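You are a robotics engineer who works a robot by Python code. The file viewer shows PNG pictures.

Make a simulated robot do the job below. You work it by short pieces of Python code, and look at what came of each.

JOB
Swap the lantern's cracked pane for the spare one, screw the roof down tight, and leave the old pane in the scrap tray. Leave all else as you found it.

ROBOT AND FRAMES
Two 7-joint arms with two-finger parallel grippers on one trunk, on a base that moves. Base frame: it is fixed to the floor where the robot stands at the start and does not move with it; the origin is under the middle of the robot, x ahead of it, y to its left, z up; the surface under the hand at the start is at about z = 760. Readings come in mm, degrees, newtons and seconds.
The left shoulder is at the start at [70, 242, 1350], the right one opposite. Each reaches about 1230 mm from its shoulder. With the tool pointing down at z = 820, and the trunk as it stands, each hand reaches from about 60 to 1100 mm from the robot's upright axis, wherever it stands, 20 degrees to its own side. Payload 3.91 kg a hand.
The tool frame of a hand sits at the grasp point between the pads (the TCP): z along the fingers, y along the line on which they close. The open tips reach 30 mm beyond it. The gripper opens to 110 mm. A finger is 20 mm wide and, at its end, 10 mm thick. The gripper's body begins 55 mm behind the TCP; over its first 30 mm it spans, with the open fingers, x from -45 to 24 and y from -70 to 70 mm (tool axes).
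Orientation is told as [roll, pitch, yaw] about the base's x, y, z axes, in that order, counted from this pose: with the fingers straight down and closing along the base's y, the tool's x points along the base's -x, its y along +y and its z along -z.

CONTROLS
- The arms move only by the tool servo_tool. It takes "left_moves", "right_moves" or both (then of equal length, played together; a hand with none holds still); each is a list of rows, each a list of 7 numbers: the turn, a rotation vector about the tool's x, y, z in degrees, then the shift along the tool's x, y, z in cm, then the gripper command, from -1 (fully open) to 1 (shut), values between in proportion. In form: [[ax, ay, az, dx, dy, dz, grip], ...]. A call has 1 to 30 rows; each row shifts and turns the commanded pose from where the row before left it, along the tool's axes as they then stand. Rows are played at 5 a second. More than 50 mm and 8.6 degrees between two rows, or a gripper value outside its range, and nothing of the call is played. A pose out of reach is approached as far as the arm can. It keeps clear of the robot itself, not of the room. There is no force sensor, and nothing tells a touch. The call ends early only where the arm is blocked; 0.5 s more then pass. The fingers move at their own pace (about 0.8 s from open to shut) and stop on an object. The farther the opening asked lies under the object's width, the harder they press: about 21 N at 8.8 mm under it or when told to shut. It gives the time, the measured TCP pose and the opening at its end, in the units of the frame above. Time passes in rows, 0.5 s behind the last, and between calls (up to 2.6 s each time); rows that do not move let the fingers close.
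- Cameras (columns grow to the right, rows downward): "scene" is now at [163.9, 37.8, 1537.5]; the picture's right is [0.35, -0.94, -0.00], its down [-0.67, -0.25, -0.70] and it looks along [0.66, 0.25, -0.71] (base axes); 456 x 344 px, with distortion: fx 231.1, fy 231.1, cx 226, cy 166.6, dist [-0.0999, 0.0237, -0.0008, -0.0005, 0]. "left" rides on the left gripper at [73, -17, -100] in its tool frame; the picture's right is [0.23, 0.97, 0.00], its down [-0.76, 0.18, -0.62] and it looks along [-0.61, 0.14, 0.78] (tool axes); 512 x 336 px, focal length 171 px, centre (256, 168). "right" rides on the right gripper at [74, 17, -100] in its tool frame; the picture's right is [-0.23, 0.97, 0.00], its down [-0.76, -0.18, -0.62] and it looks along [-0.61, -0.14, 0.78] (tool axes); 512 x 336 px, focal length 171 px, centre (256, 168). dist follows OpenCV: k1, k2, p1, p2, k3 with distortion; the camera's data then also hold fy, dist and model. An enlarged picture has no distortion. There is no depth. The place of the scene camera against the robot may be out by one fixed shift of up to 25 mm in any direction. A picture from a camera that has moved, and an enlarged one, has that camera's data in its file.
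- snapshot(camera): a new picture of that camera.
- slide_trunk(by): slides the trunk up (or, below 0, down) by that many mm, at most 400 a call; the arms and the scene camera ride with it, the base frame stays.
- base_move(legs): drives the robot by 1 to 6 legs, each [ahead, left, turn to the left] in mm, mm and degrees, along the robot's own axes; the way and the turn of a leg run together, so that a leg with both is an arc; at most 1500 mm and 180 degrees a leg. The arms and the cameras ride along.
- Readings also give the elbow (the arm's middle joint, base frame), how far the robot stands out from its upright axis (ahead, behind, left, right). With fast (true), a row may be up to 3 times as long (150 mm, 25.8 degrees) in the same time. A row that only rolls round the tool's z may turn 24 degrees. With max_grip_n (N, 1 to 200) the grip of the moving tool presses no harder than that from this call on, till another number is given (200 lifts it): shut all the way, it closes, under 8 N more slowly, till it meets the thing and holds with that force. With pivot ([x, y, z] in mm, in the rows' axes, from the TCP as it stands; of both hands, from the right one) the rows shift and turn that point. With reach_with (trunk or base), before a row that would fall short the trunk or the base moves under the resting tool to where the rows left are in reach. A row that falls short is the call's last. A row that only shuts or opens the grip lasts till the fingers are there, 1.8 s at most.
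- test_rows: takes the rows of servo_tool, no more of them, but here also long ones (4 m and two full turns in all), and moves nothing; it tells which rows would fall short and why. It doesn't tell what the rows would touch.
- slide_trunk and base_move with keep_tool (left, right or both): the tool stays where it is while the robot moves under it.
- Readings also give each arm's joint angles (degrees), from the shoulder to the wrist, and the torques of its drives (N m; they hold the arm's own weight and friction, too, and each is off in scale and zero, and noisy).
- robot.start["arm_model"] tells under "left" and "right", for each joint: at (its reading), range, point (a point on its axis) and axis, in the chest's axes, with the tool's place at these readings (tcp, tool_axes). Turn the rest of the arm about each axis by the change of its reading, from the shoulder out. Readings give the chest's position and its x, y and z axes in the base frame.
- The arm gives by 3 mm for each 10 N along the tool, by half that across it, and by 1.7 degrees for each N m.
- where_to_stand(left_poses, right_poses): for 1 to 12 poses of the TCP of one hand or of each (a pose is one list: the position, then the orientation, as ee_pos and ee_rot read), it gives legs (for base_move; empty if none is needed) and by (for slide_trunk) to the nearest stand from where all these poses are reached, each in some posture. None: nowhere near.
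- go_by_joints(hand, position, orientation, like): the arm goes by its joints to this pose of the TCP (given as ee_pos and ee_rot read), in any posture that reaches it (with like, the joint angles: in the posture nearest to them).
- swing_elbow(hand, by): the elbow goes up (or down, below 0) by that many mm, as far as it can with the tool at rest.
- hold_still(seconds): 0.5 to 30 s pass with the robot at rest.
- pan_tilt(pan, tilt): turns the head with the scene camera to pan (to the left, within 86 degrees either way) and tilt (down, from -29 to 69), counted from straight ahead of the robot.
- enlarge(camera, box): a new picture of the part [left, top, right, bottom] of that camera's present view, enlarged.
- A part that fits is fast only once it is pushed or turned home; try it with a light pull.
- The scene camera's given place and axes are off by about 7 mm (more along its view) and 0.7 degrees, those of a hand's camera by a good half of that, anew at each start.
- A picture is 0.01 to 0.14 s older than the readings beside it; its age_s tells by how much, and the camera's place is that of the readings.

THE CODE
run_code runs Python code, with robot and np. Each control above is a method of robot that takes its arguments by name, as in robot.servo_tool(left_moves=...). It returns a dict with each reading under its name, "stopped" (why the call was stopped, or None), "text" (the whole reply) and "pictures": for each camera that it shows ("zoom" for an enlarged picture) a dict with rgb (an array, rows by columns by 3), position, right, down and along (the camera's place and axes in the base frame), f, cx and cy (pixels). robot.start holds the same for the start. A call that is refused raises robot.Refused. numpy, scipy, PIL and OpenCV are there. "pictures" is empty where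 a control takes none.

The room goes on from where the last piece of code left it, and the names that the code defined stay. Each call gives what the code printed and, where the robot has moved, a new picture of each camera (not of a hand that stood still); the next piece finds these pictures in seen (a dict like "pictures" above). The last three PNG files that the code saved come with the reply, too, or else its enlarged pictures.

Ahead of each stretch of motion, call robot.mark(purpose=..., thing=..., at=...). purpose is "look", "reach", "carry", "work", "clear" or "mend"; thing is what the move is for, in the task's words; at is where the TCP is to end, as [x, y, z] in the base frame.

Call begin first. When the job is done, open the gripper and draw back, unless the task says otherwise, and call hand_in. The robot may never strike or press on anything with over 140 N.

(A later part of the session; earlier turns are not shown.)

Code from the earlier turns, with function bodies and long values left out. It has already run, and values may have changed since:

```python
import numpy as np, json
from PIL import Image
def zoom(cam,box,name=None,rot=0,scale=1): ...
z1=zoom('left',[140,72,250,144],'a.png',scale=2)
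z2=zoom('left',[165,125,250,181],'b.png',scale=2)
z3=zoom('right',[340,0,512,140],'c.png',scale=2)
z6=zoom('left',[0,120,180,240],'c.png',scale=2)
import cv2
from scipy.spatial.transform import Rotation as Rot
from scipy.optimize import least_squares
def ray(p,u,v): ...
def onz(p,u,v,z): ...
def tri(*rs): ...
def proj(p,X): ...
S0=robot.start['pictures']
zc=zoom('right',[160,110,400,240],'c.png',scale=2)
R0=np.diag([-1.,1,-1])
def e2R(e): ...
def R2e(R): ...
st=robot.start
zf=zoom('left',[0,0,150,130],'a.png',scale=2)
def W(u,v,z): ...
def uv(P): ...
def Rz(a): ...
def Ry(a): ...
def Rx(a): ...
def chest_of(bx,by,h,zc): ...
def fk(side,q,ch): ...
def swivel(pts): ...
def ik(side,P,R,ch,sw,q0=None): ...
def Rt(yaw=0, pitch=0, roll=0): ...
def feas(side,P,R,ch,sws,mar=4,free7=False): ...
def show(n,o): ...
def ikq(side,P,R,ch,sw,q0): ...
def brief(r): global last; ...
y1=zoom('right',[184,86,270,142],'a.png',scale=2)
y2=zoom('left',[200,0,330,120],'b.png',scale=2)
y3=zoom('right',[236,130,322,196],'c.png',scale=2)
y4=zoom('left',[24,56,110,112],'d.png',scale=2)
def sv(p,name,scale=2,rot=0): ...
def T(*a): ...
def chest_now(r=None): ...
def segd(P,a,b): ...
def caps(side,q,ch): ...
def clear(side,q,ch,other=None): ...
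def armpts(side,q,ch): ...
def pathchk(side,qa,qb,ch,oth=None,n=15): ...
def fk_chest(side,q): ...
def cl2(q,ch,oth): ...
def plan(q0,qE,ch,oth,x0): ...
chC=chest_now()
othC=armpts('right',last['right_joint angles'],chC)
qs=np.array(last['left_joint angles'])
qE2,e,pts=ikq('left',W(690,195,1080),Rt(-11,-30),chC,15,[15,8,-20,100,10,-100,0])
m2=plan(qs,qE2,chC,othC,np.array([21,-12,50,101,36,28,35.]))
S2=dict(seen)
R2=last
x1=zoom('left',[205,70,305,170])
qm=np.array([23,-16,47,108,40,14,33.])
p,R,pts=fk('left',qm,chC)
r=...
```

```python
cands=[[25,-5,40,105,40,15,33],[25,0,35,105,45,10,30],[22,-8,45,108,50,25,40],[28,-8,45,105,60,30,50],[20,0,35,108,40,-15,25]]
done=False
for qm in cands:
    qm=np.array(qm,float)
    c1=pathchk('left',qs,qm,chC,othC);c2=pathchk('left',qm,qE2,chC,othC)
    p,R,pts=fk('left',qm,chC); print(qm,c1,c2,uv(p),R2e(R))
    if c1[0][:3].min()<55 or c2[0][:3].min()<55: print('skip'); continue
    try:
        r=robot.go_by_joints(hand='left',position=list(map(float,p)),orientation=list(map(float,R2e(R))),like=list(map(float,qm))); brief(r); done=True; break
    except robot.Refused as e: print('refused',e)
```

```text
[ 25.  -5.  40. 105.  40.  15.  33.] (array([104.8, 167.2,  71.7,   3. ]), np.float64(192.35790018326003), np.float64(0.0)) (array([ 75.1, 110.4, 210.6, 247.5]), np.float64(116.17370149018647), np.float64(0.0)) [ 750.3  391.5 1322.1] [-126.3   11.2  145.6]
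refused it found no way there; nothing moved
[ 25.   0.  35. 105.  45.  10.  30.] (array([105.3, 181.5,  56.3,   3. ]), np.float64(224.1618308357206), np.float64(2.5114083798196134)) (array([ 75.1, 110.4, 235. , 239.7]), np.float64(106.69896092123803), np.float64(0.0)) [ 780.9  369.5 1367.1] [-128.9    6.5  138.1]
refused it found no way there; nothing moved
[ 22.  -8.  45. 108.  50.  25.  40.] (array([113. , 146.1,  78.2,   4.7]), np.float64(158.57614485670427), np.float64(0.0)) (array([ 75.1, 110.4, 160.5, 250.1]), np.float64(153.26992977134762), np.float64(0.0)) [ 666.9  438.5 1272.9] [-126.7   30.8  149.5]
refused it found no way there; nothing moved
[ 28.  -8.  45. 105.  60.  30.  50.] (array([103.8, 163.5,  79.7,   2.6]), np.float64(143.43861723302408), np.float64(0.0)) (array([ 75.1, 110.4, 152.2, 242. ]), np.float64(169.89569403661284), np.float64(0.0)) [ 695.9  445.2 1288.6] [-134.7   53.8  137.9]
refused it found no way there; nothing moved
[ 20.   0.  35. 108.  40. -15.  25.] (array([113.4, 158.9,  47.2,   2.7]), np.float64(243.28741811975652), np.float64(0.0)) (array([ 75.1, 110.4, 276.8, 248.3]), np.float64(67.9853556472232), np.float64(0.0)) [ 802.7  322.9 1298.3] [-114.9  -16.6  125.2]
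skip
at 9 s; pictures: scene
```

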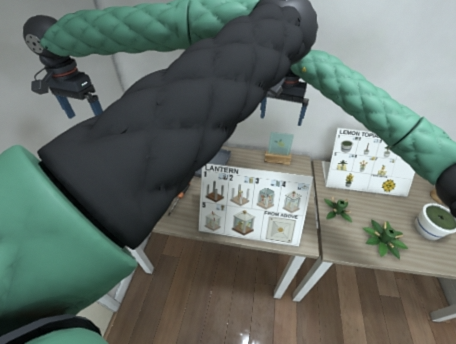

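```python
from scipy.spatial.transform import Slerp
CMD={};GR={'left':-1.0,'right':-1.0}
def sync(s,r=None):
    r=r or last; CMD[s]=(np.array(r[s+'_ee_pos'],float),e2R(r[s+'_ee_rot']))
def gw(w): return float(np.clip(1-2*w/110,-1,1))
def ang(Ra,Rb): return np.degrees(Rot.from_matrix(Ra.T@Rb).magnitude())
def path(s,wps,v=40,w=8,blend=0.35,start=None,ease=True,g0=None):
    """wps: list of (P,R,grip[,v]) ; returns list of (P,R,g) one per row, corners rounded"""
    P0,Rs=start or CMD[s]; g=GR[s] if g0 is None else g0
    Ps=[P0];Rr=[Rs];Gs=[g];Tm=[0.]
    for wp in wps:
        P=Ps[-1] if wp[0] is None else np.array(wp[0],float); R=Rr[-1] if wp[1] is None else wp[1]; g=Gs[-1] if wp[2] is None else wp[2]
        vv=wp[3] if len(wp)>3 else v
        Tm.append(Tm[-1]+max(np.linalg.norm(P-Ps[-1])/vv,ang(Rr[-1],R)/w,0.3));Ps.append(P);Rr.append(R);Gs.append(g)
    Tm=np.array(Tm);Ps=np.array(Ps);sl=Slerp(Tm,Rot.from_matrix(np.array(Rr)))
    h=1.0 if ease else 0.01   # box filter half width (rows)
    n=int(np.ceil(Tm[-1]+2*h-1e-6)); out=[]
    for k in range(1,n+1):
        tc=-h+k*(Tm[-1]+2*h)/n; ts=np.clip(tc+np.linspace(-h,h,15),0,Tm[-1])
        P=np.array([np.interp(ts,Tm,Ps[:,i]).mean() for i in range(3)])
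        out.append((P,sl(ts).mean().as_matrix(),float(np.interp(ts,Tm,Gs).mean())))
    out[-1]=(Ps[-1],Rr[-1],Gs[-1]); return out
def torows(s,poses,start=None):
    P,R=start or CMD[s];rows=[]
    for Pn,Rn,g in poses:
        a=Rot.from_matrix(R.T@Rn).as_rotvec(degrees=True);d=R.T@(Pn-P)/10
        a[np.abs(a)<1e-6]=0;d[np.abs(d)<1e-7]=0
        rows.append([float(x) for x in (*a,*d,np.clip(g,-1,1))]);P,R=Pn,Rn
    return rows
HIST=[]
def play(left=None,right=None,test=False,quiet=False,**kw):
    global last
    L={'left':left,'right':right};L={k:list(v) for k,v in L.items() if v}
    n=max(len(v) for v in L.values())
    for v in L.values(): v+= [v[-1]]*(n-len(v))
    if test:
        k=max(1,int(np.ceil(n/30)))
        r=robot.test_rows(**{s+'_moves':torows(s,v[::-1][::k][::-1]) for s,v in L.items()});print('TEST',n,r['text']);return r
    m=int(np.ceil(n/30));sz=int(np.ceil(n/m))
    for i in range(0,n,sz):
        r=robot.servo_tool(**{s+'_moves':torows(s,v[i:i+sz]) for s,v in L.items()},**kw)
        for s,v in L.items(): P,R,g=v[i:i+sz][-1];CMD[s]=(P,R);GR[s]=g
        last=r;HIST.append((dict(CMD),{k:v for k,v in r.items() if k!='pictures'}))
        bad=r['stopped'] or 'short' in r['text']
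        if bad: print('!!!',r['text']);break
    if not quiet:
        brief(r)
        for s in L: print(s,'meas-cmd',np.array(r[s+'_ee_pos'])-CMD[s][0],Rot.from_matrix(e2R(r[s+'_ee_rot'])@CMD[s][1].T).as_rotvec(degrees=True))
    return r
sync('left');sync('right')
robot.mark(purpose="reach",thing="screwdriver",at=[680,340,793])
pr=path('right',[([600,-260,1290],e2R([0,0,0]),None)])
play(right=pr,test=True)
play(right=pr)
othC=armpts('right',last['right_joint angles'],chC)
qm=np.array([23,-16,47,108,40,14,33.])
print(pathchk('left',qs,qm,chC,othC))
p,R,pts=fk('left',qm,chC)
try:
    r=robot.go_by_joints(hand='left',position=list(map(float,p)),orientation=list(map(float,R2e(R))),like=list(map(float,qm))); brief(r)
    if r['stopped'] is None and np.abs(np.array(r['left_joint angles'])-qm).max()<15:
        r=robot.go_by_joints(hand='left',position=list(map(float,W(690,195,1080))),orientation=[0,-30,0],like=list(map(float,qE2))); brief(r)
except robot.Refused as e: print('refused',e)
```

```text
TEST 9 every row is in reach
t 12.4 stopped None
left [475.1, 444.5, 1331.6] [0.1, 0.1, 0.2] w 109.9 uv [ 551.2  345.7 1331.6] q [97.9, -18.6, 91.9, 121.5, 83.7, 86.8, 77.3] elbow uv [ 514. -149. 1551.]
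right [598.4, -262.2, 1291.2] [0.0, 0.1, 0.0] w 110.1 uv [ 537.4 -371.6 1291.2] q [78.7, 42.1, -75.8, 120.0, -94.5, 99.8, -103.5] elbow uv [ 286. -800. 1408.]
base [-57.9, -152.4, 0.0] chest [-41.5, -155.0, 1480.6] [707.0, 270.0, 668.0, 667.0]
right meas-cmd [-1.6 -2.2  1.2] [0.  0.1 0. ]
(array([ 98.1, 101.7, 107.4,  43.1]), np.float64(142.53135484773367), np.float64(0.0))
refused it found no way there; nothing moved
at 12 s; pictures: scene, right, left
```

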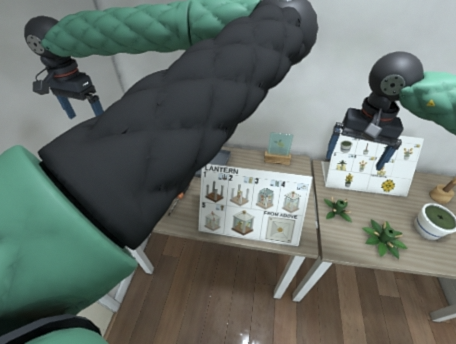

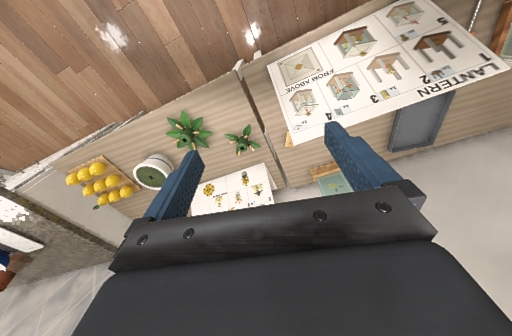

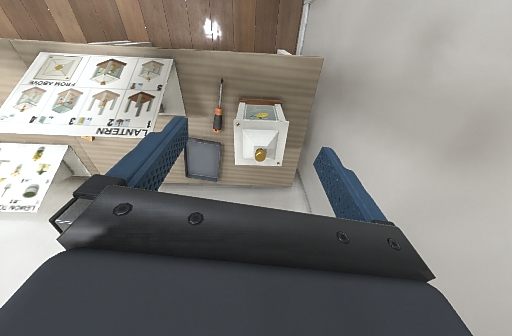

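```python
x1b=zoom('left',[205,70,305,170])
def shift(a,b):
    A=cv2.cvtColor(a,cv2.COLOR_RGB2GRAY).astype(np.float32);B=cv2.cvtColor(b,cv2.COLOR_RGB2GRAY).astype(np.float32)
    return cv2.phaseCorrelate(A,B)
print(shift(x1['rgb'][150:330,170:380],x1b['rgb'][150:330,170:380]),x1['position'],x1b['position'],proj(x1,[669,504,965]),proj(x1b,[669,504,965]))
cands=[[28,-8,45,105,60,30,50],[22,-8,45,108,50,25,40],[30,-10,55,105,70,35,60],[35,-8,55,110,75,45,60],[20,-3,40,112,55,40,45]]
for qm in cands:
    qm=np.array(qm,float)
    c1=pathchk('left',qs,qm,chC,othC);c2=pathchk('left',qm,qE2,chC,othC)
    p,R,pts=fk('left',qm,chC); print(qm,c1,c2,uv(p),R2e(R))
    if c1[0][:3].min()<50 or c2[0][:3].min()<50: print('skip'); continue
    try:
        r=robot.go_by_joints(hand='left',position=list(map(float,p)),orientation=list(map(float,R2e(R))),like=list(map(float,qm))); brief(r); done=True; break
    except robot.Refused as e: print('refused',e)
```

```text
((2.48797823974337, -0.42680936505114175), 0.9238292117177704) [ 401.3  431.5 1432. ] [ 400.7  428.  1432.7] [270.6 251.4] [273.1 252.1]
[ 28.  -8.  45. 105.  60.  30.  50.] (array([103.8, 163.5,  79.7,  58.7]), np.float64(143.43861723302408), np.float64(0.0)) (array([ 75.1, 110.4, 152.2, 349.1]), np.float64(169.89569403661284), np.float64(0.0)) [ 695.9  445.2 1288.6] [-134.7   53.8  137.9]
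refused it found no way there; nothing moved
[ 22.  -8.  45. 108.  50.  25.  40.] (array([113. , 146.1,  78.2,  56.9]), np.float64(158.57614485670427), np.float64(0.0)) (array([ 75.1, 110.4, 160.5, 389.8]), np.float64(153.26992977134762), np.float64(0.0)) [ 666.9  438.5 1272.9] [-126.7   30.8  149.5]
refused it found no way there; nothing moved
[ 30. -10.  55. 105.  70.  35.  60.] (array([105.4, 142.9,  66.1,  55.9]), np.float64(88.82792750522428), np.float64(0.0)) (array([ 75.1, 110.4,  83.5, 331.8]), np.float64(213.4476585997075), np.float64(0.0)) [ 629.9  512.  1214.4] [-146.3   76.2  132.1]
refused it found no way there; nothing moved
[ 35.  -8.  55. 110.  75.  45.  60.] (array([112. , 208.2,  59.4,  61.6]), np.float64(60.17189811164493), np.float64(0.0)) (array([ 75.1, 110.4,  65.4, 308.2]), np.float64(245.36737588345653), np.float64(0.0)) [ 580.8  530.  1287.7] [137.4  80.9  67. ]
t 16.3 stopped None
left [468.6, 630.3, 1288.0] [138.1, 80.9, 67.7] w 109.9 uv [ 580.3  529.3 1288. ] q [70.0, -18.3, 92.5, 109.9, -4.4, 19.4, 121.1] elbow uv [ 488. -142. 1300.]
right [598.2, -262.1, 1291.4] [0.0, 0.1, 0.0] w 110.1 uv [ 537.2 -371.4 1291.4] q [79.0, 42.1, -76.0, 120.1, -94.3, 99.7, -103.5] elbow uv [ 286. -802. 1407.]
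base [-57.9, -152.4, 0.0] chest [-41.1, -155.1, 1478.1] [707.0, 270.0, 834.0, 667.0]
at 16 s; pictures: scene, left, 045_zoom.png
```

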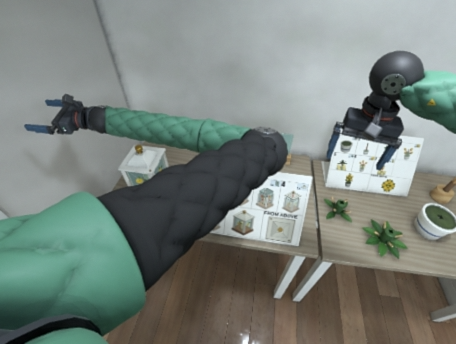

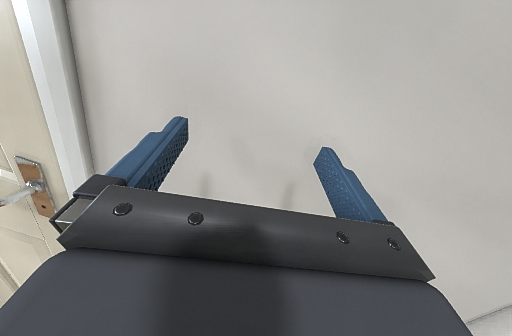

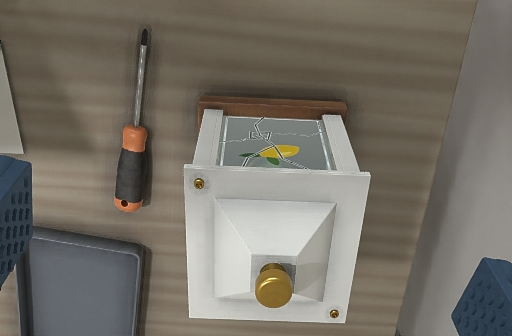

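```python
chC=chest_now(); q1=np.array(last['left_joint angles']); sync('left')
print(fk('left',q1,chC)[0],last['left_ee_pos'])
qv=np.array([45,-12,65,112,0,-50,80.])
def jpath(side,qlist,ch,n_per):
    out=[]
    for a,b,n in zip(qlist[:-1],qlist[1:],n_per):
        for t in np.linspace(0,1,n+1)[1:]:
            out.append(a+(b-a)*t)
    return out
for q in jpath('left',[q1,qv,qE2],chC,[5,6]):
    d,p=cl2(q,chC,othC);p,R,pts=fk('left',q,chC);print(d.round(0),uv(p).round(0),uv(R[:,2]*100).round(0),uv(pts[5]).round(0),uv(pts[3]).round(0))
wps=[(*fk('left',q,chC)[:2],None) for q in jpath('left',[q1,qv,qE2],chC,[3,4])]
pl=path('left',wps); print(len(pl))
play(left=pl,test=True)
```

```text
[ 468.9  631.6 1284.7] [468.6, 630.3, 1288.0]
[134. 223.  49. 136. 356.] [ 617.  546. 1291.] [ 7. 99. 11.] [ 603.  358. 1269.] [ 489. -130. 1249.]
[120. 228.  50. 165. 345.] [ 656.  546. 1293.] [31. 95.  9.] [ 598.  366. 1276.] [ 474. -115. 1211.]
[112. 212.  68. 193. 333.] [ 694.  530. 1289.] [52. 85.  4.] [ 595.  368. 1282.] [ 456. -100. 1173.]
[111. 191. 100. 226. 311.] [ 727.  501. 1276.] [70. 71. -6.] [ 594.  365. 1286.] [ 434.  -85. 1137.]
[114. 168. 145. 262. 285.] [ 752.  459. 1253.] [ 82.  54. -18.] [ 596.  357. 1288.] [ 409.  -69. 1104.]
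[126. 182. 168. 329. 268.] [ 764.  438. 1270.] [ 89.  42. -21.] [ 596.  359. 1310.] [ 382.  -21. 1064.]
[148. 187. 209. 397. 255.] [ 774.  401. 1271.] [ 92.  28. -28.] [ 599.  348. 1323.] [ 349.   28. 1030.]
[174. 182. 238. 460. 246.] [ 777.  351. 1250.] [ 91.  14. -39.] [ 605.  325. 1325.] [ 311.   78. 1003.]
[194. 156. 270. 502. 244.] [ 768.  296. 1209.] [ 84.   2. -55.] [ 608.  292. 1313.] [268. 128. 984.]
[150. 136. 310. 503. 248.] [ 740.  242. 1150.] [ 70.  -6. -71.] [ 607.  254. 1285.] [224. 177. 973.]
[ 75. 110. 329. 474. 258.] [ 690.  195. 1079.] [ 49. -10. -87.] [ 597.  213. 1244.] [178. 226. 970.]
34
TEST 34 every row is in reach
at 16 s; pictures: scene
```

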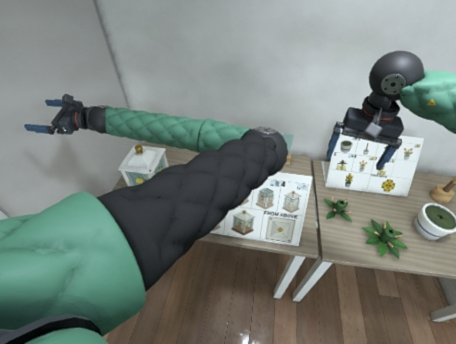

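```python
play(left=pl)
for c,h in HIST[-2:]: print(h['left_joint angles'],uv(h['left_elbow']))
```

```text
t 25.1 stopped None
left [642.0, 322.7, 1079.3] [0.1, -30.3, 0.2] w 109.9 uv [ 691.8  194.3 1079.3] q [4.6, 42.0, -1.1, 115.9, 36.5, -83.5, 17.8] elbow uv [ 165.  424. 1080.]
right [598.4, -258.4, 1291.5] [-0.1, 0.1, 0.0] w 110.1 uv [ 538.1 -367.8 1291.5] q [78.9, 42.1, -76.0, 119.6, -94.3, 99.6, -103.8] elbow uv [ 290. -800. 1407.]
base [-57.9, -152.4, 0.0] chest [-44.9, -152.5, 1478.7] [722.0, 270.0, 700.0, 663.0]
left meas-cmd [ 1.8 -0.4  0.1] [ 0.1 -0.3  0.3]
[23.8, 5.9, 40.9, 112.7, 5.6, -58.7, 80.3] [ 281.1  115.3 1000.2]
[4.6, 42.0, -1.1, 115.9, 36.5, -83.5, 17.8] [ 164.7  424.1 1080.1]
at 25 s; pictures: scene, left
```

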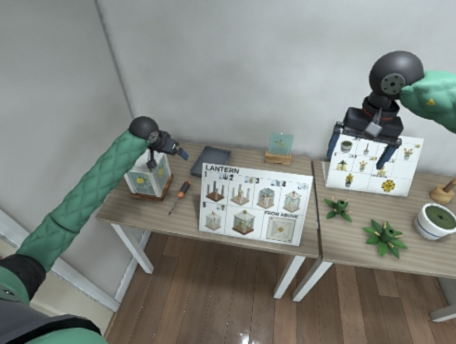

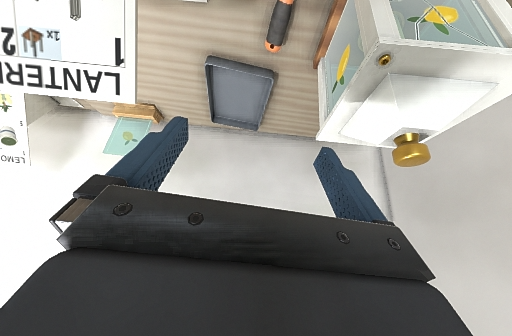

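```python
S3=dict(seen);R3=last
w1=zoom('left',[145,105,231,161]); w2=zoom('left',[290,130,376,186]); w3=zoom('right',[150,135,236,191]); w4=zoom('right',[300,108,386,164])
def grid(ps,name,cols=2,scale=1):
    ims=[Image.fromarray(p['rgb'] if isinstance(p,dict) else p) for p in ps]
    w=max(i.width for i in ims);h=max(i.height for i in ims);rows=(len(ims)+cols-1)//cols
    G=Image.new('RGB',(w*cols,h*rows))
    for k,i in enumerate(ims): G.paste(i,((k%cols)*w,(k//cols)*h))
    if scale!=1:G=G.resize((int(G.width*scale),int(G.height*scale)),Image.LANCZOS)
    G.save(name)
grid([w1,w2,w3,w4],'a.png')
w5=zoom('left',[335,20,435,86],'b.png',scale=2)
w6=zoom('left',[200,0,340,140],'c.png',scale=2)
for s,ws in(('left',(w1,w2)),('right',(w3,w4))):
    P=np.array(last[s+'_ee_pos']);R=e2R(last[s+'_ee_rot'])
    for w,y in zip(ws,(-55,55)):
        print(s,y,[proj(w,P+R@[x,y,30]) for x in (10,7,-7,-10)])
    print(R.T@(ws[0]['position']-P))
```

```text
left -55 [array([279.3,  70.8]), array([279.4,  91.5]), array([279.6, 181.5]), array([279.7, 199.4])]
left 55 [array([169.6,  82.4]), array([160.7,  99.2]), array([122. , 172.5]), array([114.2, 187.3])]
[  73.6  -16.7 -102.8]
right -55 [array([251.5,  61.8]), array([260.5,  78.8]), array([300.2, 153. ]), array([308.2, 167.9])]
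right 55 [array([126.4,  59.9]), array([126.3,  81. ]), array([125.7, 172.3]), array([125.6, 190.5])]
[ 72.9  16.8 -99.7]
at 25 s; pictures: a.png, b.png, c.png
```

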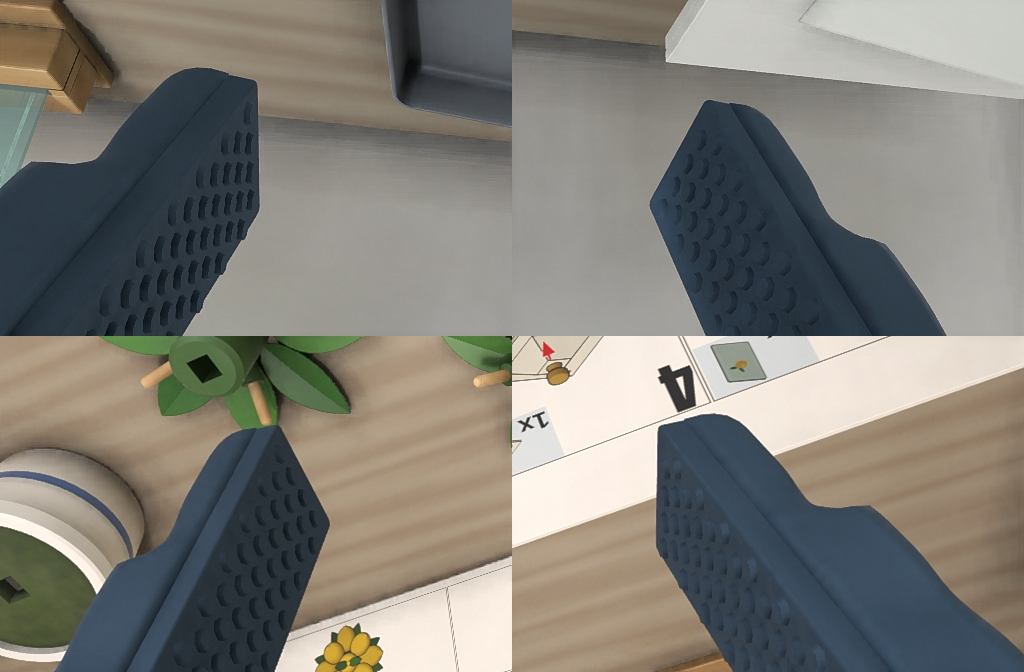

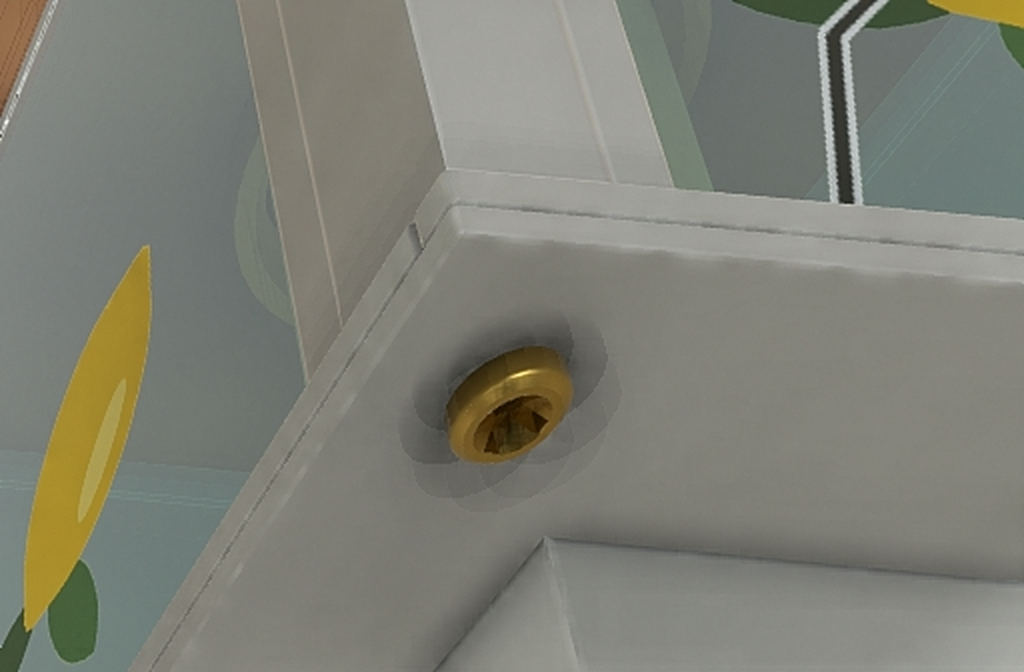

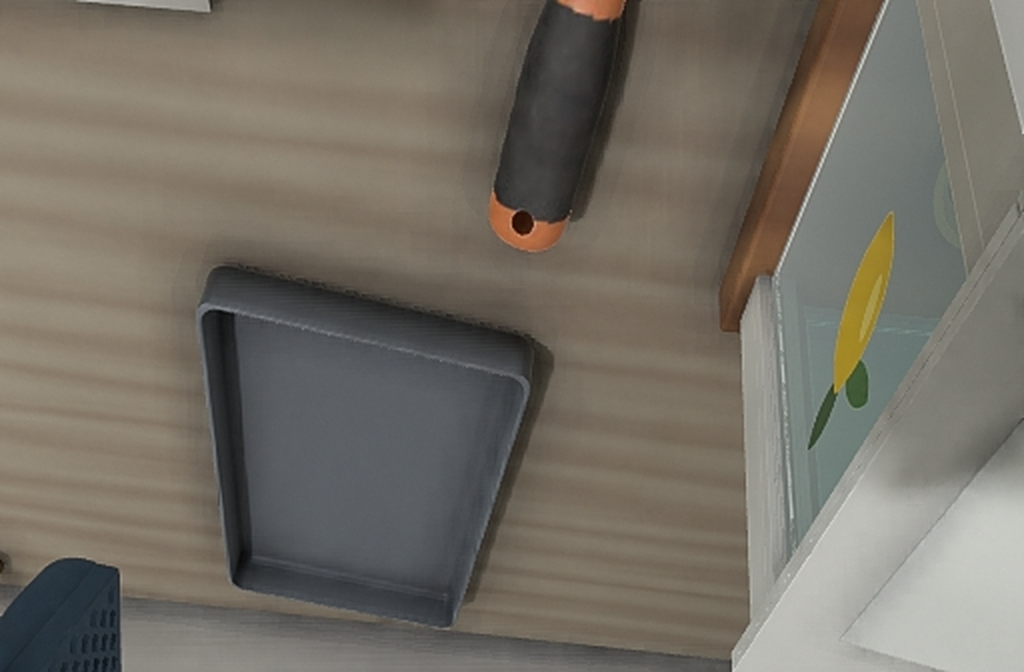

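```python
OBS=[] # (cam, pic, name, u, v, sigma_px)
def ob(cam,p,sc,sig=1.0,**k):
    for n,(u,v) in k.items(): OBS.append((cam,p,n,(u+.5)/sc-.5,(v+.5)/sc-.5,sig))
ob('left',z1,2,rFR=(100,288),rFL=(876,320),s1=(173,357),pFR=(261,415),pFL=(757,435))
ob('left',z2,2,rBL=(857,537),rBR=(88,513),s2=(791,498),pBL=(722,435))
ob('left',zf,2,tip=(805,262),foot=(617,535))
ob('left',z6,2,hFR=(293,290))
ob('right',z3,2,rFR=(1012,80),rBR=(822,631),hole=(301,485),pBR=(947,535))
ob('right',zc,2,hFL=(430,420),hFR=(297,462))
ob('left',y2,2,rFR=(399,217),rFL=(806,240),rBL=(721,638),rBR=(398,624),s1=(432,260),s2=(700,613),pFR=(467,305),pFL=(727,317),pBL=(678,582),pBR=(453,572),tip=(305,35),hole=(259,451),foot=(57,346))
ob('left',y4,2,h1=(482,295),h2=(496,399),b1=(389,195),b2=(582,489),b3=(559,268),b4=(422,424))
ob('right',y1,2,h1=(501,292),h2=(507,400),b1=(427,222),b2=(576,463),b3=(568,227),b4=(444,457))
ob('right',y3,2,hFL=(632,117),hFR=(300,240))
ob('left',x1,1,rFR=(181,166),rFL=(368,173),rBL=(343,324),rBR=(186,318),s1=(196,184),s2=(332,314),pFR=(211,199),pFL=(333,204),pBL=(320,301),pBR=(211,297),tip=(142,29),hole=(122,204),foot=(21,152))
ob('left',w5,2,2.0,rFR=(455,207),s1=(513,425),pFR=(545,538))
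ob('left',w6,2,hole=(522,222),foot=(210,12),pBR=(843,638))
ob('left',w2,1,2.0,rBR=(154,62),pBR=(285,21))
FING={'left':[(w1,(257,80),(10,-55,30)),(w1,(259,211),(-10,-55,30)),(w2,(195,99),(10,55,30)),(w2,(138,205),(-10,55,30))],
      'right':[(w3,(277,90),(10,-55,30)),(w3,(330,188),(-10,-55,30)),(w4,(146,90),(10,55,30)),(w4,(145,212),(-10,55,30))]}
def camR(p):
    M=np.c_[p['right'],p['down'],p['along']];u,_,vt=np.linalg.svd(M);return u@vt
# nominal camera pose in the tool frame, from the readings
NOM={}
for s in('left','right'):
    Ts=[];Rs=[]
    for rr,pp in((st,S0),(R2,S2),(R3,S3)):
        if s in pp:
            R=e2R(rr[s+'_ee_rot']);Ts.append(R.T@(pp[s]['position']-np.array(rr[s+'_ee_pos'])));Rs.append(R.T@camR(pp[s]))
    print(s,np.array(Ts))
    NOM[s]=(np.array([73.5,-17 if s=='left' else 17,-100.]),Rot.from_matrix(np.array(Rs)).mean().as_matrix())
CAL={s:np.zeros(6) for s in('left','right','scene')}
def cpose(cam,p,d=None,n=None):
    d=CAL[cam] if d is None else d
    R=camR(p);P=np.array(p['position'],float)+R@d[:3];R=R@Rot.from_rotvec(np.radians(d[3:])).as_matrix()
    if n is not None: P=P+n[:3];R=Rot.from_rotvec(np.radians(n[3:])).as_matrix()@R
    return P,R
def fix(cam,p):
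    P,R=cpose(cam,p);q=dict(p);q.update(position=P,right=R[:,0],down=R[:,1],along=R[:,2]);return q
PTS={}
def bundle(extra=None,verbose=True):
    names=sorted({o[2] for o in OBS});keys=sorted({(o[0],)+tuple(np.round(o[1]['position'],1)) for o in OBS})
    X0=[]
    for n in names:
        rs=[ray(fix(o[0],o[1]),o[3],o[4]) for o in OBS if o[2]==n]
        X0.append(PTS.get(n,tri(*rs)[0] if len(rs)>1 else rs[0][0]+400*rs[0][1]))
    cams=['left','right','scene']
    oc=np.array([cams.index(o[0]) for o in OBS]);ok=np.array([keys.index((o[0],)+tuple(np.round(o[1]['position'],1))) for o in OBS]);on=np.array([names.index(o[2]) for o in OBS])
    oP=np.array([o[1]['position'] for o in OBS]);oR=np.array([camR(o[1]) for o in OBS]);of=np.array([o[1]['f'] for o in OBS]);ouv=np.array([[o[3]-o[1]['cx']+.5,o[4]-o[1]['cy']+.5] for o in OBS]);osg=np.array([o[5] for o in OBS])
    def f(x):
        D=x[:18].reshape(3,6);N=x[18:18+6*len(keys)].reshape(-1,6);X=x[18+6*len(keys):].reshape(-1,3)
        Rd=Rot.from_rotvec(np.radians(D[:,3:])).as_matrix();Rn=Rot.from_rotvec(np.radians(N[:,3:])).as_matrix()
        P=oP+np.einsum('nij,nj->ni',oR,D[oc,:3])+N[ok,:3];R=Rn[ok]@oR@Rd[oc]
        c=np.einsum('nji,nj->ni',R,X[on]-P);res=[((c[:,:2]/c[:,2:]*of[:,None]-ouv)/osg[:,None]).ravel()]
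        for i,s in enumerate(cams[:2]):
            Pc=NOM[s][0]+NOM[s][1]@D[i,:3];Rc=NOM[s][1]@Rd[i]
            for p,(u,v),Xt in FING[s]:
                c=Rc.T@(np.array(Xt)-Pc);res.append((c[:2]/c[2]*p['f']-[u-p['cx']+.5,v-p['cy']+.5])/3.0)
        res+= [(D[:2]/[3,3,3,.4,.4,.4]).ravel(),D[2]/[15,15,15,.7,.7,.7],(N/[.6,.6,.6,.05,.05,.05]).ravel()]
        if extra: res.append(extra(dict(zip(names,X))))
        return np.concatenate(res)
    x0=np.r_[CAL['left'],CAL['right'],CAL['scene'],np.zeros(6*len(keys)),np.ravel(X0)]
    s=least_squares(f,x0,loss='soft_l1',f_scale=1.5)
    for i,c in enumerate(cams): CAL[c]=s.x[6*i:6*i+6]
    PTS.update(zip(names,s.x[18+6*len(keys):].reshape(-1,3)))
    e=s.fun[:2*len(OBS)].reshape(-1,2)
    if verbose:
        with np.printoptions(precision=2): print('CAL',CAL)
        print('rms',np.sqrt((e**2).mean()),'bad',[(o[0],o[2],x.round(1)) for o,x in zip(OBS,e) if np.abs(x).max()>2.2])
        print('fing',s.fun[2*len(OBS):2*len(OBS)+16]*3)
        print('pose noise',s.x[18:18+6*len(keys)].reshape(-1,6)[:,:3])
        for n in names: print(n,PTS[n],uv(PTS[n]))
bundle()
```

```text
left [[  74.6  -16.8 -102.6]
 [  73.9  -17.  -102. ]
 [  73.6  -16.7 -102.8]]
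right [[  72.9   17.7  -99.2]
 [  71.9   20.  -100.7]
 [  72.9   16.8  -99.7]]
CAL {'left': array([-0.63, -2.24,  6.8 , -0.2 ,  0.11,  0.11]), 'right': array([-4.61, -2.88, -1.24,  0.11,  0.43,  0.23]), 'scene': array([ 0.,  0.,  0., -0., -0., -0.])}
rms 0.5590393140227028 bad [('left', 'rFR', array([ 0.8, -2.5]))]
fing [-0.3 -2.4  0.2  2.8  1.9 -1.5 -1.8  2.   1.  -3.3  2.   1.9 -0.8 -1.6 -2.5  2.6]
pose noise [[-0.2  0.  -0. ]
 [ 0.  -0.3 -0.1]
 [ 0.1  0.2 -0.4]
 [ 0.5  0.   0.2]
 [-0.3 -0.   0.5]
 [-0.1  0.1 -0. ]]
b1 [ 844.8 -188.4  782.7] [ 793.4 -346.1  782.7]
b2 [ 921.9 -170.4  781.6] [ 872.5 -343.2  781.6]
b3 [ 855.2 -151.2  781.6] [ 810.7 -311.6  781.6]
b4 [ 911.  -207.6  782.8] [ 854.7 -377.6  782.8]
foot [721.9 217.6 765.6] [750.2  75.9 765.6]
h1 [ 867.9 -175.   782.3] [ 818.6 -337.4  782.3]
h2 [ 898.6 -183.8  782.1] [ 847.  -351.9  782.1]
hFL [1049.1   27.1  762.6] [1035.  -173.6  762.6]
hFR [1069.8 -108.9  770.9] [1029.3 -311.   770.9]
hole [744.5 343.  793.6] [796.3 194.7 793.6]
pBL [715.5 567.2 962.9] [810.6 420.2 962.9]
pBR [734.7 461.1 963.3] [809.2 312.5 963.3]
pFL [610.7 547.5 962. ] [703.9 420.9 962. ]
pFR [630.5 442.3 961.6] [703.3 313.9 961.6]
rBL [736.4 597.9 962.5] [837.  446.4 962.5]
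rBR [765.7 440.9 962.7] [835.8 286.7 962.7]
rFL [580.2 569.  959.5] [678.1 447.8 959.5]
rFR [609.4 411.3 958.9] [676.7 287.5 958.9]
s1 [619.6 426.8 965.4] [689.7 300.8 965.4]
s2 [726.8 582.9 965. ] [824.6 433.5 965. ]
tip [555.5 343.4 766. ] [610.8 231.1 766. ]
at 25 s; pictures: none, as the robot has not moved
```

```python
Rg=e2R([8,0,0]); print(Rg[:,2])
Ax=np.array([678,343.3,776.5])
Pg=Ax-Rg[:,2]*21
Ppre=Pg-Rg[:,2]*65
robot.mark(purpose="reach",thing="screwdriver",at=list(map(float,Pg)))
pl=path('left',[(Pg-Rg[:,2]*170,e2R([7,-6,0]),gw(60)),(Ppre,Rg,gw(46))],v=35)
play(left=pl,test=True)
play(left=pl)
```

```text
[ 0.   0.1 -1. ]
TEST 9 every row is in reach
t 27.8 stopped None
left [676.2, 331.1, 861.5] [7.8, 0.0, 0.1] w 46.1 uv [727.  196.  861.5] q [16.9, 36.4, -19.7, 87.0, 31.5, -93.8, 13.4] elbow uv [ 250.  362. 1067.]
right [598.6, -258.5, 1291.4] [-0.1, 0.1, 0.0] w 110.1 uv [ 538.3 -368.  1291.4] q [79.0, 42.1, -76.0, 119.8, -94.3, 99.6, -103.7] elbow uv [ 290. -801. 1408.]
base [-57.9, -152.4, 0.0] chest [-43.7, -152.7, 1478.5] [779.0, 270.0, 647.0, 663.0]
left meas-cmd [-1.8 -0.2 -0.2] [-0.2 -0.   0.1]
at 28 s; pictures: scene, left
```

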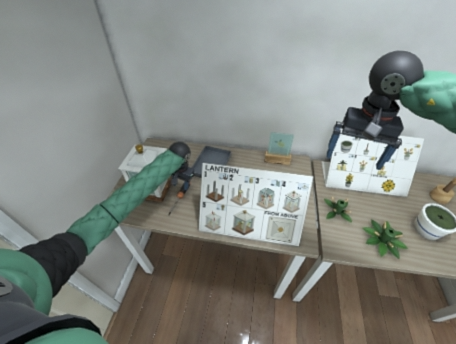

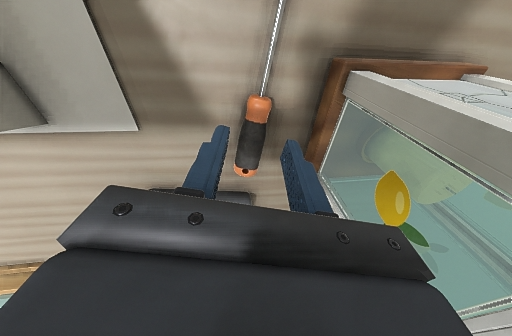

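```python
S4=dict(seen);R4=last
v1=zoom('left',[180,85,330,185],'a.png',scale=2)
v2=zoom('left',[100,0,400,197],'b.png',scale=2)
v3=zoom('scene',[135,160,211,217],'c.png',scale=2)
```

```text
at 28 s; pictures: a.png, b.png, c.png
```

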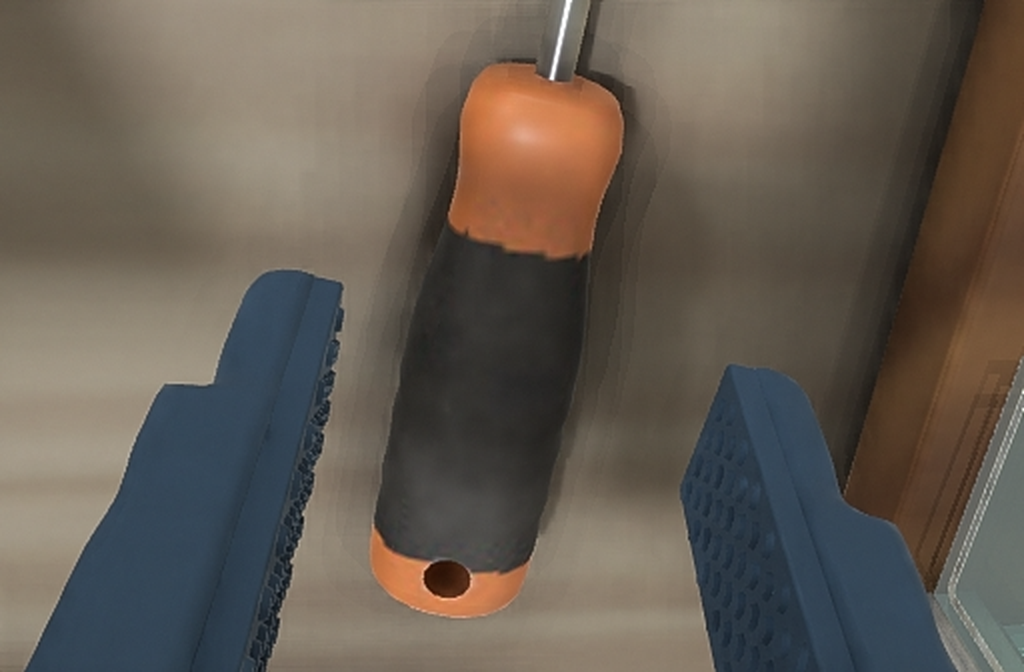

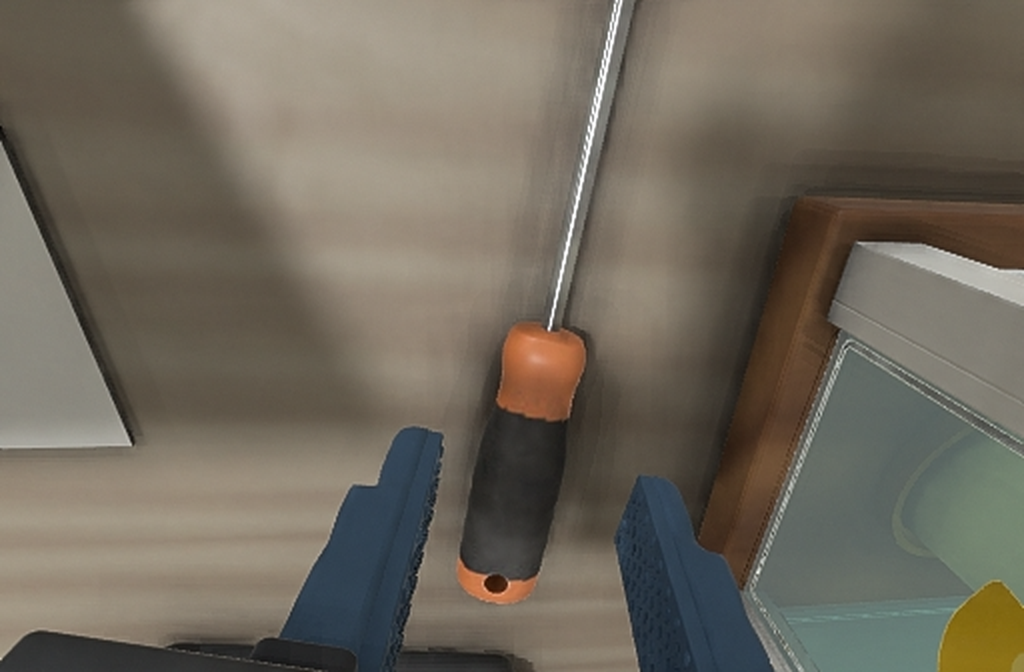

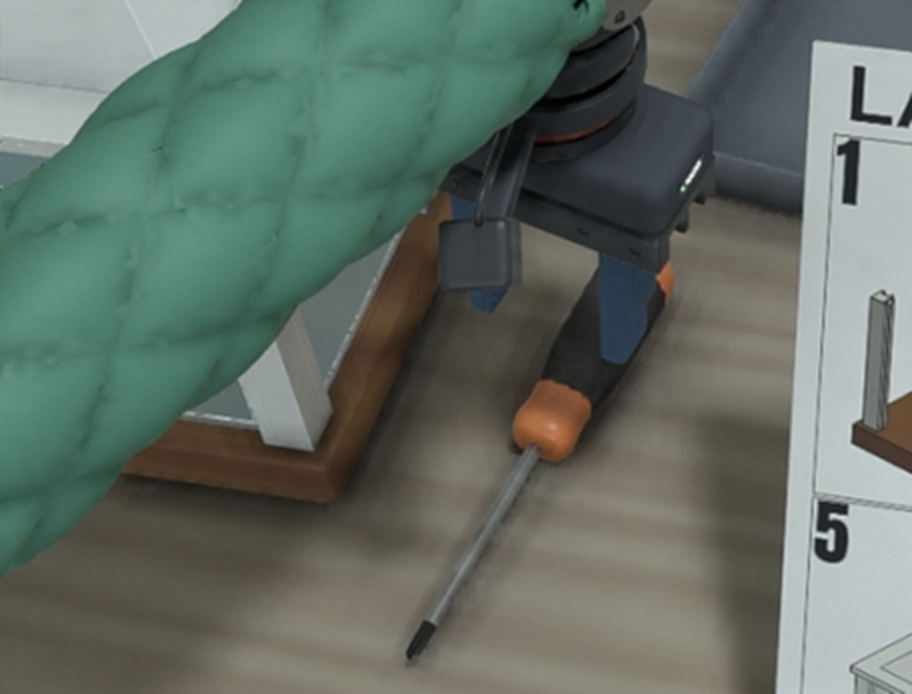

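```python
ob('left',v1,2,1.5,hole=(447,579),ferr=(555,72))
ob('left',v2,2,1.5,foot=(132,444),baseFR=(797,197))
ob('left',y2,2,1.5,ferr=(285,277))
ob('left',zf,2,1.5,ferr=(826,476))
ob('right',z3,2,1.5,ferr=(313,280))
ob('left',z1,2,2,ferr=(183,188))
OBS[:]=[o for o in OBS if o[2]!='baseFR']
bundle()
f1=fix('left',v1)
ax0=PTS['tip'];ax1=PTS['ferr'];d=(ax1-ax0)/np.linalg.norm(ax1-ax0);print(d)
for a,b in [((463,108),(622,125)),((450,220),(593,245)),((415,310),(585,335)),((394,410),(568,435)),((373,535),(534,560))]:
    oa,da=ray(f1,a[0]/2,a[1]/2);ob_,db=ray(f1,b[0]/2,b[1]/2);m=(da+db)/np.linalg.norm(da+db)
    for zz in (778,):
        X=oa+m*(zz-oa[2])/m[2];print(X,'dia',np.linalg.norm(X-oa)*np.linalg.norm(da-db))
print(onz(f1,445/2,617/2,785))
```

```text
CAL {'left': array([-0.78, -2.02,  6.73, -0.12,  0.17,  0.13]), 'right': array([-4.45, -2.72, -1.23,  0.17,  0.38,  0.17]), 'scene': array([ 0., -0., -0., -0., -0.,  0.])}
rms 0.5472986975780038 bad [('left', 'rFR', array([ 0.8, -2.6]))]
fing [-0.1 -2.4  0.3  2.9  1.4 -1.6 -2.2  1.8  1.1 -3.6  2.   1.7 -0.7 -1.4 -2.4  3. ]
pose noise [[-0.2 -0.  -0. ]
 [-0.1 -0.1 -0.2]
 [-0.1  0.1 -0.9]
 [ 0.6  0.   0.1]
 [ 0.1  0.   0.3]
 [-0.3 -0.1  0.5]
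 [-0.   0.1 -0. ]]
b1 [ 845.  -189.4  780.5] [ 793.3 -347.2  780.5]
b2 [ 922.3 -171.3  779.4] [ 872.6 -344.2  779.4]
b3 [ 855.3 -152.1  779.5] [ 810.6 -312.5  779.5]
b4 [ 911.4 -208.8  780.4] [ 854.8 -378.9  780.4]
ferr [655.9 345.2 771.6] [709.7 213.8 771.6]
foot [721.7 217.5 763.4] [750.   75.8 763.4]
h1 [ 868.1 -176.   780.2] [ 818.6 -338.4  780.2]
h2 [ 898.9 -184.9  779.8] [ 847.1 -353.   779.8]
hFL [1048.7   26.7  761.9] [1034.5 -173.9  761.9]
hFR [1070.7 -109.6  768.4] [1030.1 -311.9  768.4]
hole [744.4 343.2 791.6] [796.3 194.9 791.6]
pBL [715.2 567.6 962.3] [810.4 420.7 962.3]
pBR [734.6 461.5 962.4] [809.2 312.8 962.4]
pFL [610.3 547.9 961.7] [703.6 421.4 961.7]
pFR [630.2 442.6 961. ] [703.1 314.2 961. ]
rBL [736.1 598.4 961.9] [836.8 446.9 961.9]
rBR [765.6 441.2 961.7] [835.8 287.  961.7]
rFL [579.8 569.3 959.3] [677.8 448.2 959.3]
rFR [609.1 411.5 958.2] [676.4 287.7 958.2]
s1 [619.3 427.1 964.8] [689.4 301.  964.8]
s2 [726.5 583.3 964.4] [824.4 433.9 964.4]
tip [554.8 343.7 765.2] [610.2 231.5 765.2]
[1.  0.  0.1]
[660.6 343.1 778. ] dia 24.529707877748788
[679.5 344.3 778. ] dia 23.745125601179943
[696.2 344.4 778. ] dia 29.598157974190208
[716.8 345.4 778. ] dia 32.22218614198952
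[746.8 346.1 778. ] dia 32.46494410531467
[759.3 346.1 785. ]
at 28 s; pictures: none, as the robot has not moved
```

```python
def tcp_cam(s,p=None):
    p=p or robot.snapshot(camera=s)['pictures'][s]
    R=camR(p)@NOM[s][1].T
    return np.array(p['position'])-R@NOM[s][0],R
Pm,Rm=tcp_cam('left',S4['left']); off=Pm-CMD['left'][0]; print('cam-cmd',off,R2e(Rm))
Rg=e2R([5,-3.6,0.8])
Ax=np.array([670,345.3,772.5]); Pg=Ax-Rg[:,2]*22.3
DRV_REST=(Pg.copy(),Rg.copy())
print(Pg)
pl=path('left',[(Pg-off*0.7-Rg[:,2]*25,Rg,gw(38)),(Pg-off*0.7,Rg,gw(36),18)],v=25)
play(left=pl,quiet=True)
print(tcp_cam('left')[0])
play(left=[(*CMD['left'],1.0)])
print(tcp_cam('left')[0])
```

```text
cam-cmd [-1.6  0.2  2.3] [ 7.9 -0.   0.1]
[668.6 343.3 794.7]
[669.8 342.9 793.9]
t 29.9 stopped None
left [671.1, 343.4, 793.8] [5.0, -3.4, 0.5] w 25.8 uv [724.3 209.  793.8] q [14.2, 34.9, -18.6, 81.3, 31.6, -83.3, 11.1] elbow uv [ 231.  354. 1046.]
right [598.5, -258.4, 1291.4] [-0.1, 0.1, 0.0] w 110.1 uv [ 538.2 -367.9 1291.4] q [79.0, 42.1, -76.0, 119.8, -94.3, 99.6, -103.7] elbow uv [ 290. -801. 1408.]
base [-57.9, -152.4, 0.0] chest [-44.0, -152.7, 1478.5] [769.0, 270.0, 634.0, 663.0]
left meas-cmd [1.3 0.2 0.7] [-0.   0.2 -0.3]
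[668.7 343.9 794.1]
at 30 s; pictures: scene, left
```

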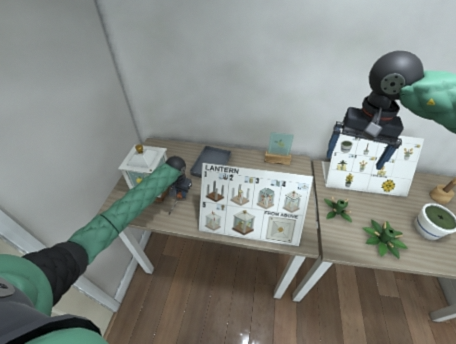

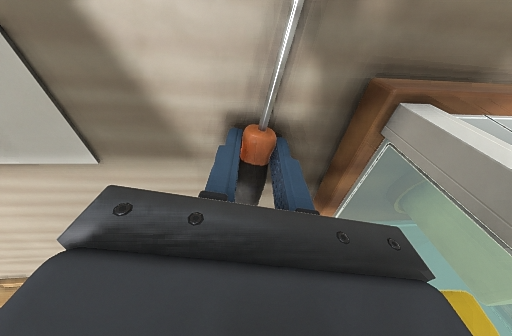

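```python
g0=zoom('left',[200,60,330,215])
Ph=W(612,200,1100); Rh=Rz(11+10)@Ry(-90)@R0
robot.mark(purpose="carry",thing="screwdriver",at=list(map(float,Ph)))
P0,Rg=CMD['left']
pl=path('left',[(P0-Rg[:,2]*25,Rg,None,15),(P0-Rg[:,2]*130+[-10,0,0],e2R([5,-20,2]),None),(Ph,Rh,None)],v=35)
play(left=pl,test=True)
play(left=pl)
g1=zoom('left',[200,60,330,215])
grid([g0,g1],'a.png')
```

```text
TEST 16 every row is in reach
t 34.1 stopped None
left [564.6, 315.4, 1100.3] [74.5, -89.8, -53.8] w 25.8 uv [ 614.4  201.9 1100.3] q [-16.8, 14.3, 11.1, 124.9, -29.9, -27.5, 44.1] elbow uv [-58. 244. 970.]
right [597.9, -259.9, 1292.5] [0.0, 0.1, 0.0] w 110.1 uv [ 537.3 -369.2 1292.5] q [78.9, 42.0, -76.1, 119.4, -94.4, 99.6, -104.0] elbow uv [ 289. -802. 1405.]
base [-57.9, -152.4, 0.0] chest [-46.5, -154.8, 1478.4] [707.0, 270.0, 500.0, 664.0]
left meas-cmd [2.  2.3 0.3] [ 0.2  0.1 -0.3]
at 34 s; pictures: scene, left, a.png
```

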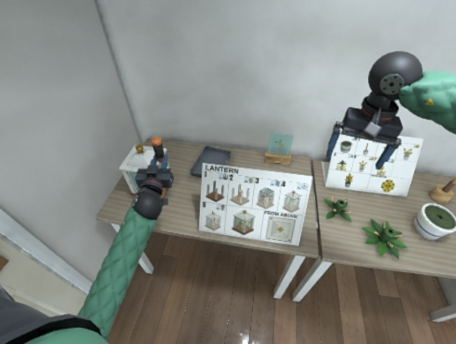

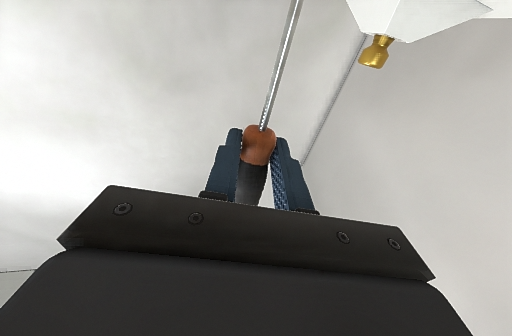

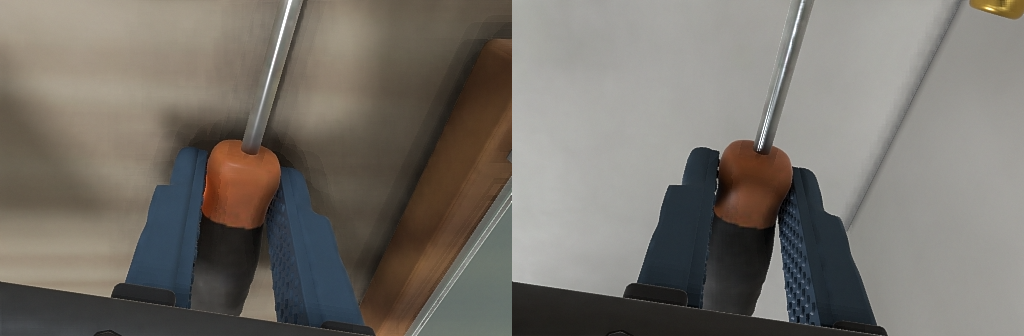

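```python
k1=zoom('left',[335,10,421,76],'a.png',scale=2)
def leg_to(bu,bv,h_tab):
    x,y,h=last['robot x, y, heading'];d=Rz(-h)@(W(bu,bv,0)-[x,y,0]);th=np.radians(h_tab+11-h)
    if abs(th)<1e-3: return [float(d[0]),float(d[1]),0.]
    Vm=np.array([[np.sin(th),-(1-np.cos(th))],[1-np.cos(th),np.sin(th)]])/th
    a=np.linalg.solve(Vm,d[:2]);return [float(a[0]),float(a[1]),float(np.degrees(th))]
lg=leg_to(130,-230,50);print(lg)
robot.mark(purpose="reach",thing="screwdriver handle, with the right hand",at=list(map(float,W(634,204,1160))))
r=robot.base_move(legs=[lg],keep_tool="left");brief(r)
r=robot.pan_tilt(pan=-5,tilt=45);brief(r)
```

```text
[181.45417490394362, -166.00650438887598, 61.0]
t 43.0 stopped None
left [576.8, 302.4, 1101.0] [-5.9, -89.7, 25.8] w 25.8 uv [ 623.9  186.8 1101. ] q [9.8, 20.5, -45.4, 118.2, -12.2, -22.6, 32.5] elbow uv [-54. 165. 976.]
right [598.5, 304.7, 1291.5] [0.0, 0.1, 60.1] w 110.1 uv [ 645.6  184.9 1291.5] q [78.9, 42.0, -76.1, 119.6, -94.4, 99.6, -103.7] elbow uv [ 889. -244. 1406.]
base [173.8, -205.0, 60.1] chest [183.3, -197.4, 1478.4] [707.0, 270.0, 498.0, 666.0]
t 44.3 stopped None
left [576.9, 302.5, 1101.0] [-8.5, -89.7, 28.5] w 25.8 uv [ 624.   186.9 1101. ] q [9.8, 20.5, -45.4, 118.2, -12.2, -22.6, 32.5] elbow uv [-53. 170. 974.]
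right [598.7, 304.7, 1291.4] [0.0, 0.1, 60.1] w 110.1 uv [ 645.8  184.9 1291.4] q [78.9, 42.0, -76.1, 119.6, -94.4, 99.6, -103.8] elbow uv [ 889. -244. 1406.]
base [173.7, -205.1, 60.1] chest [183.3, -197.5, 1478.4] [707.0, 270.0, 498.0, 666.0]
at 44 s; pictures: scene, right, left, a.png
```

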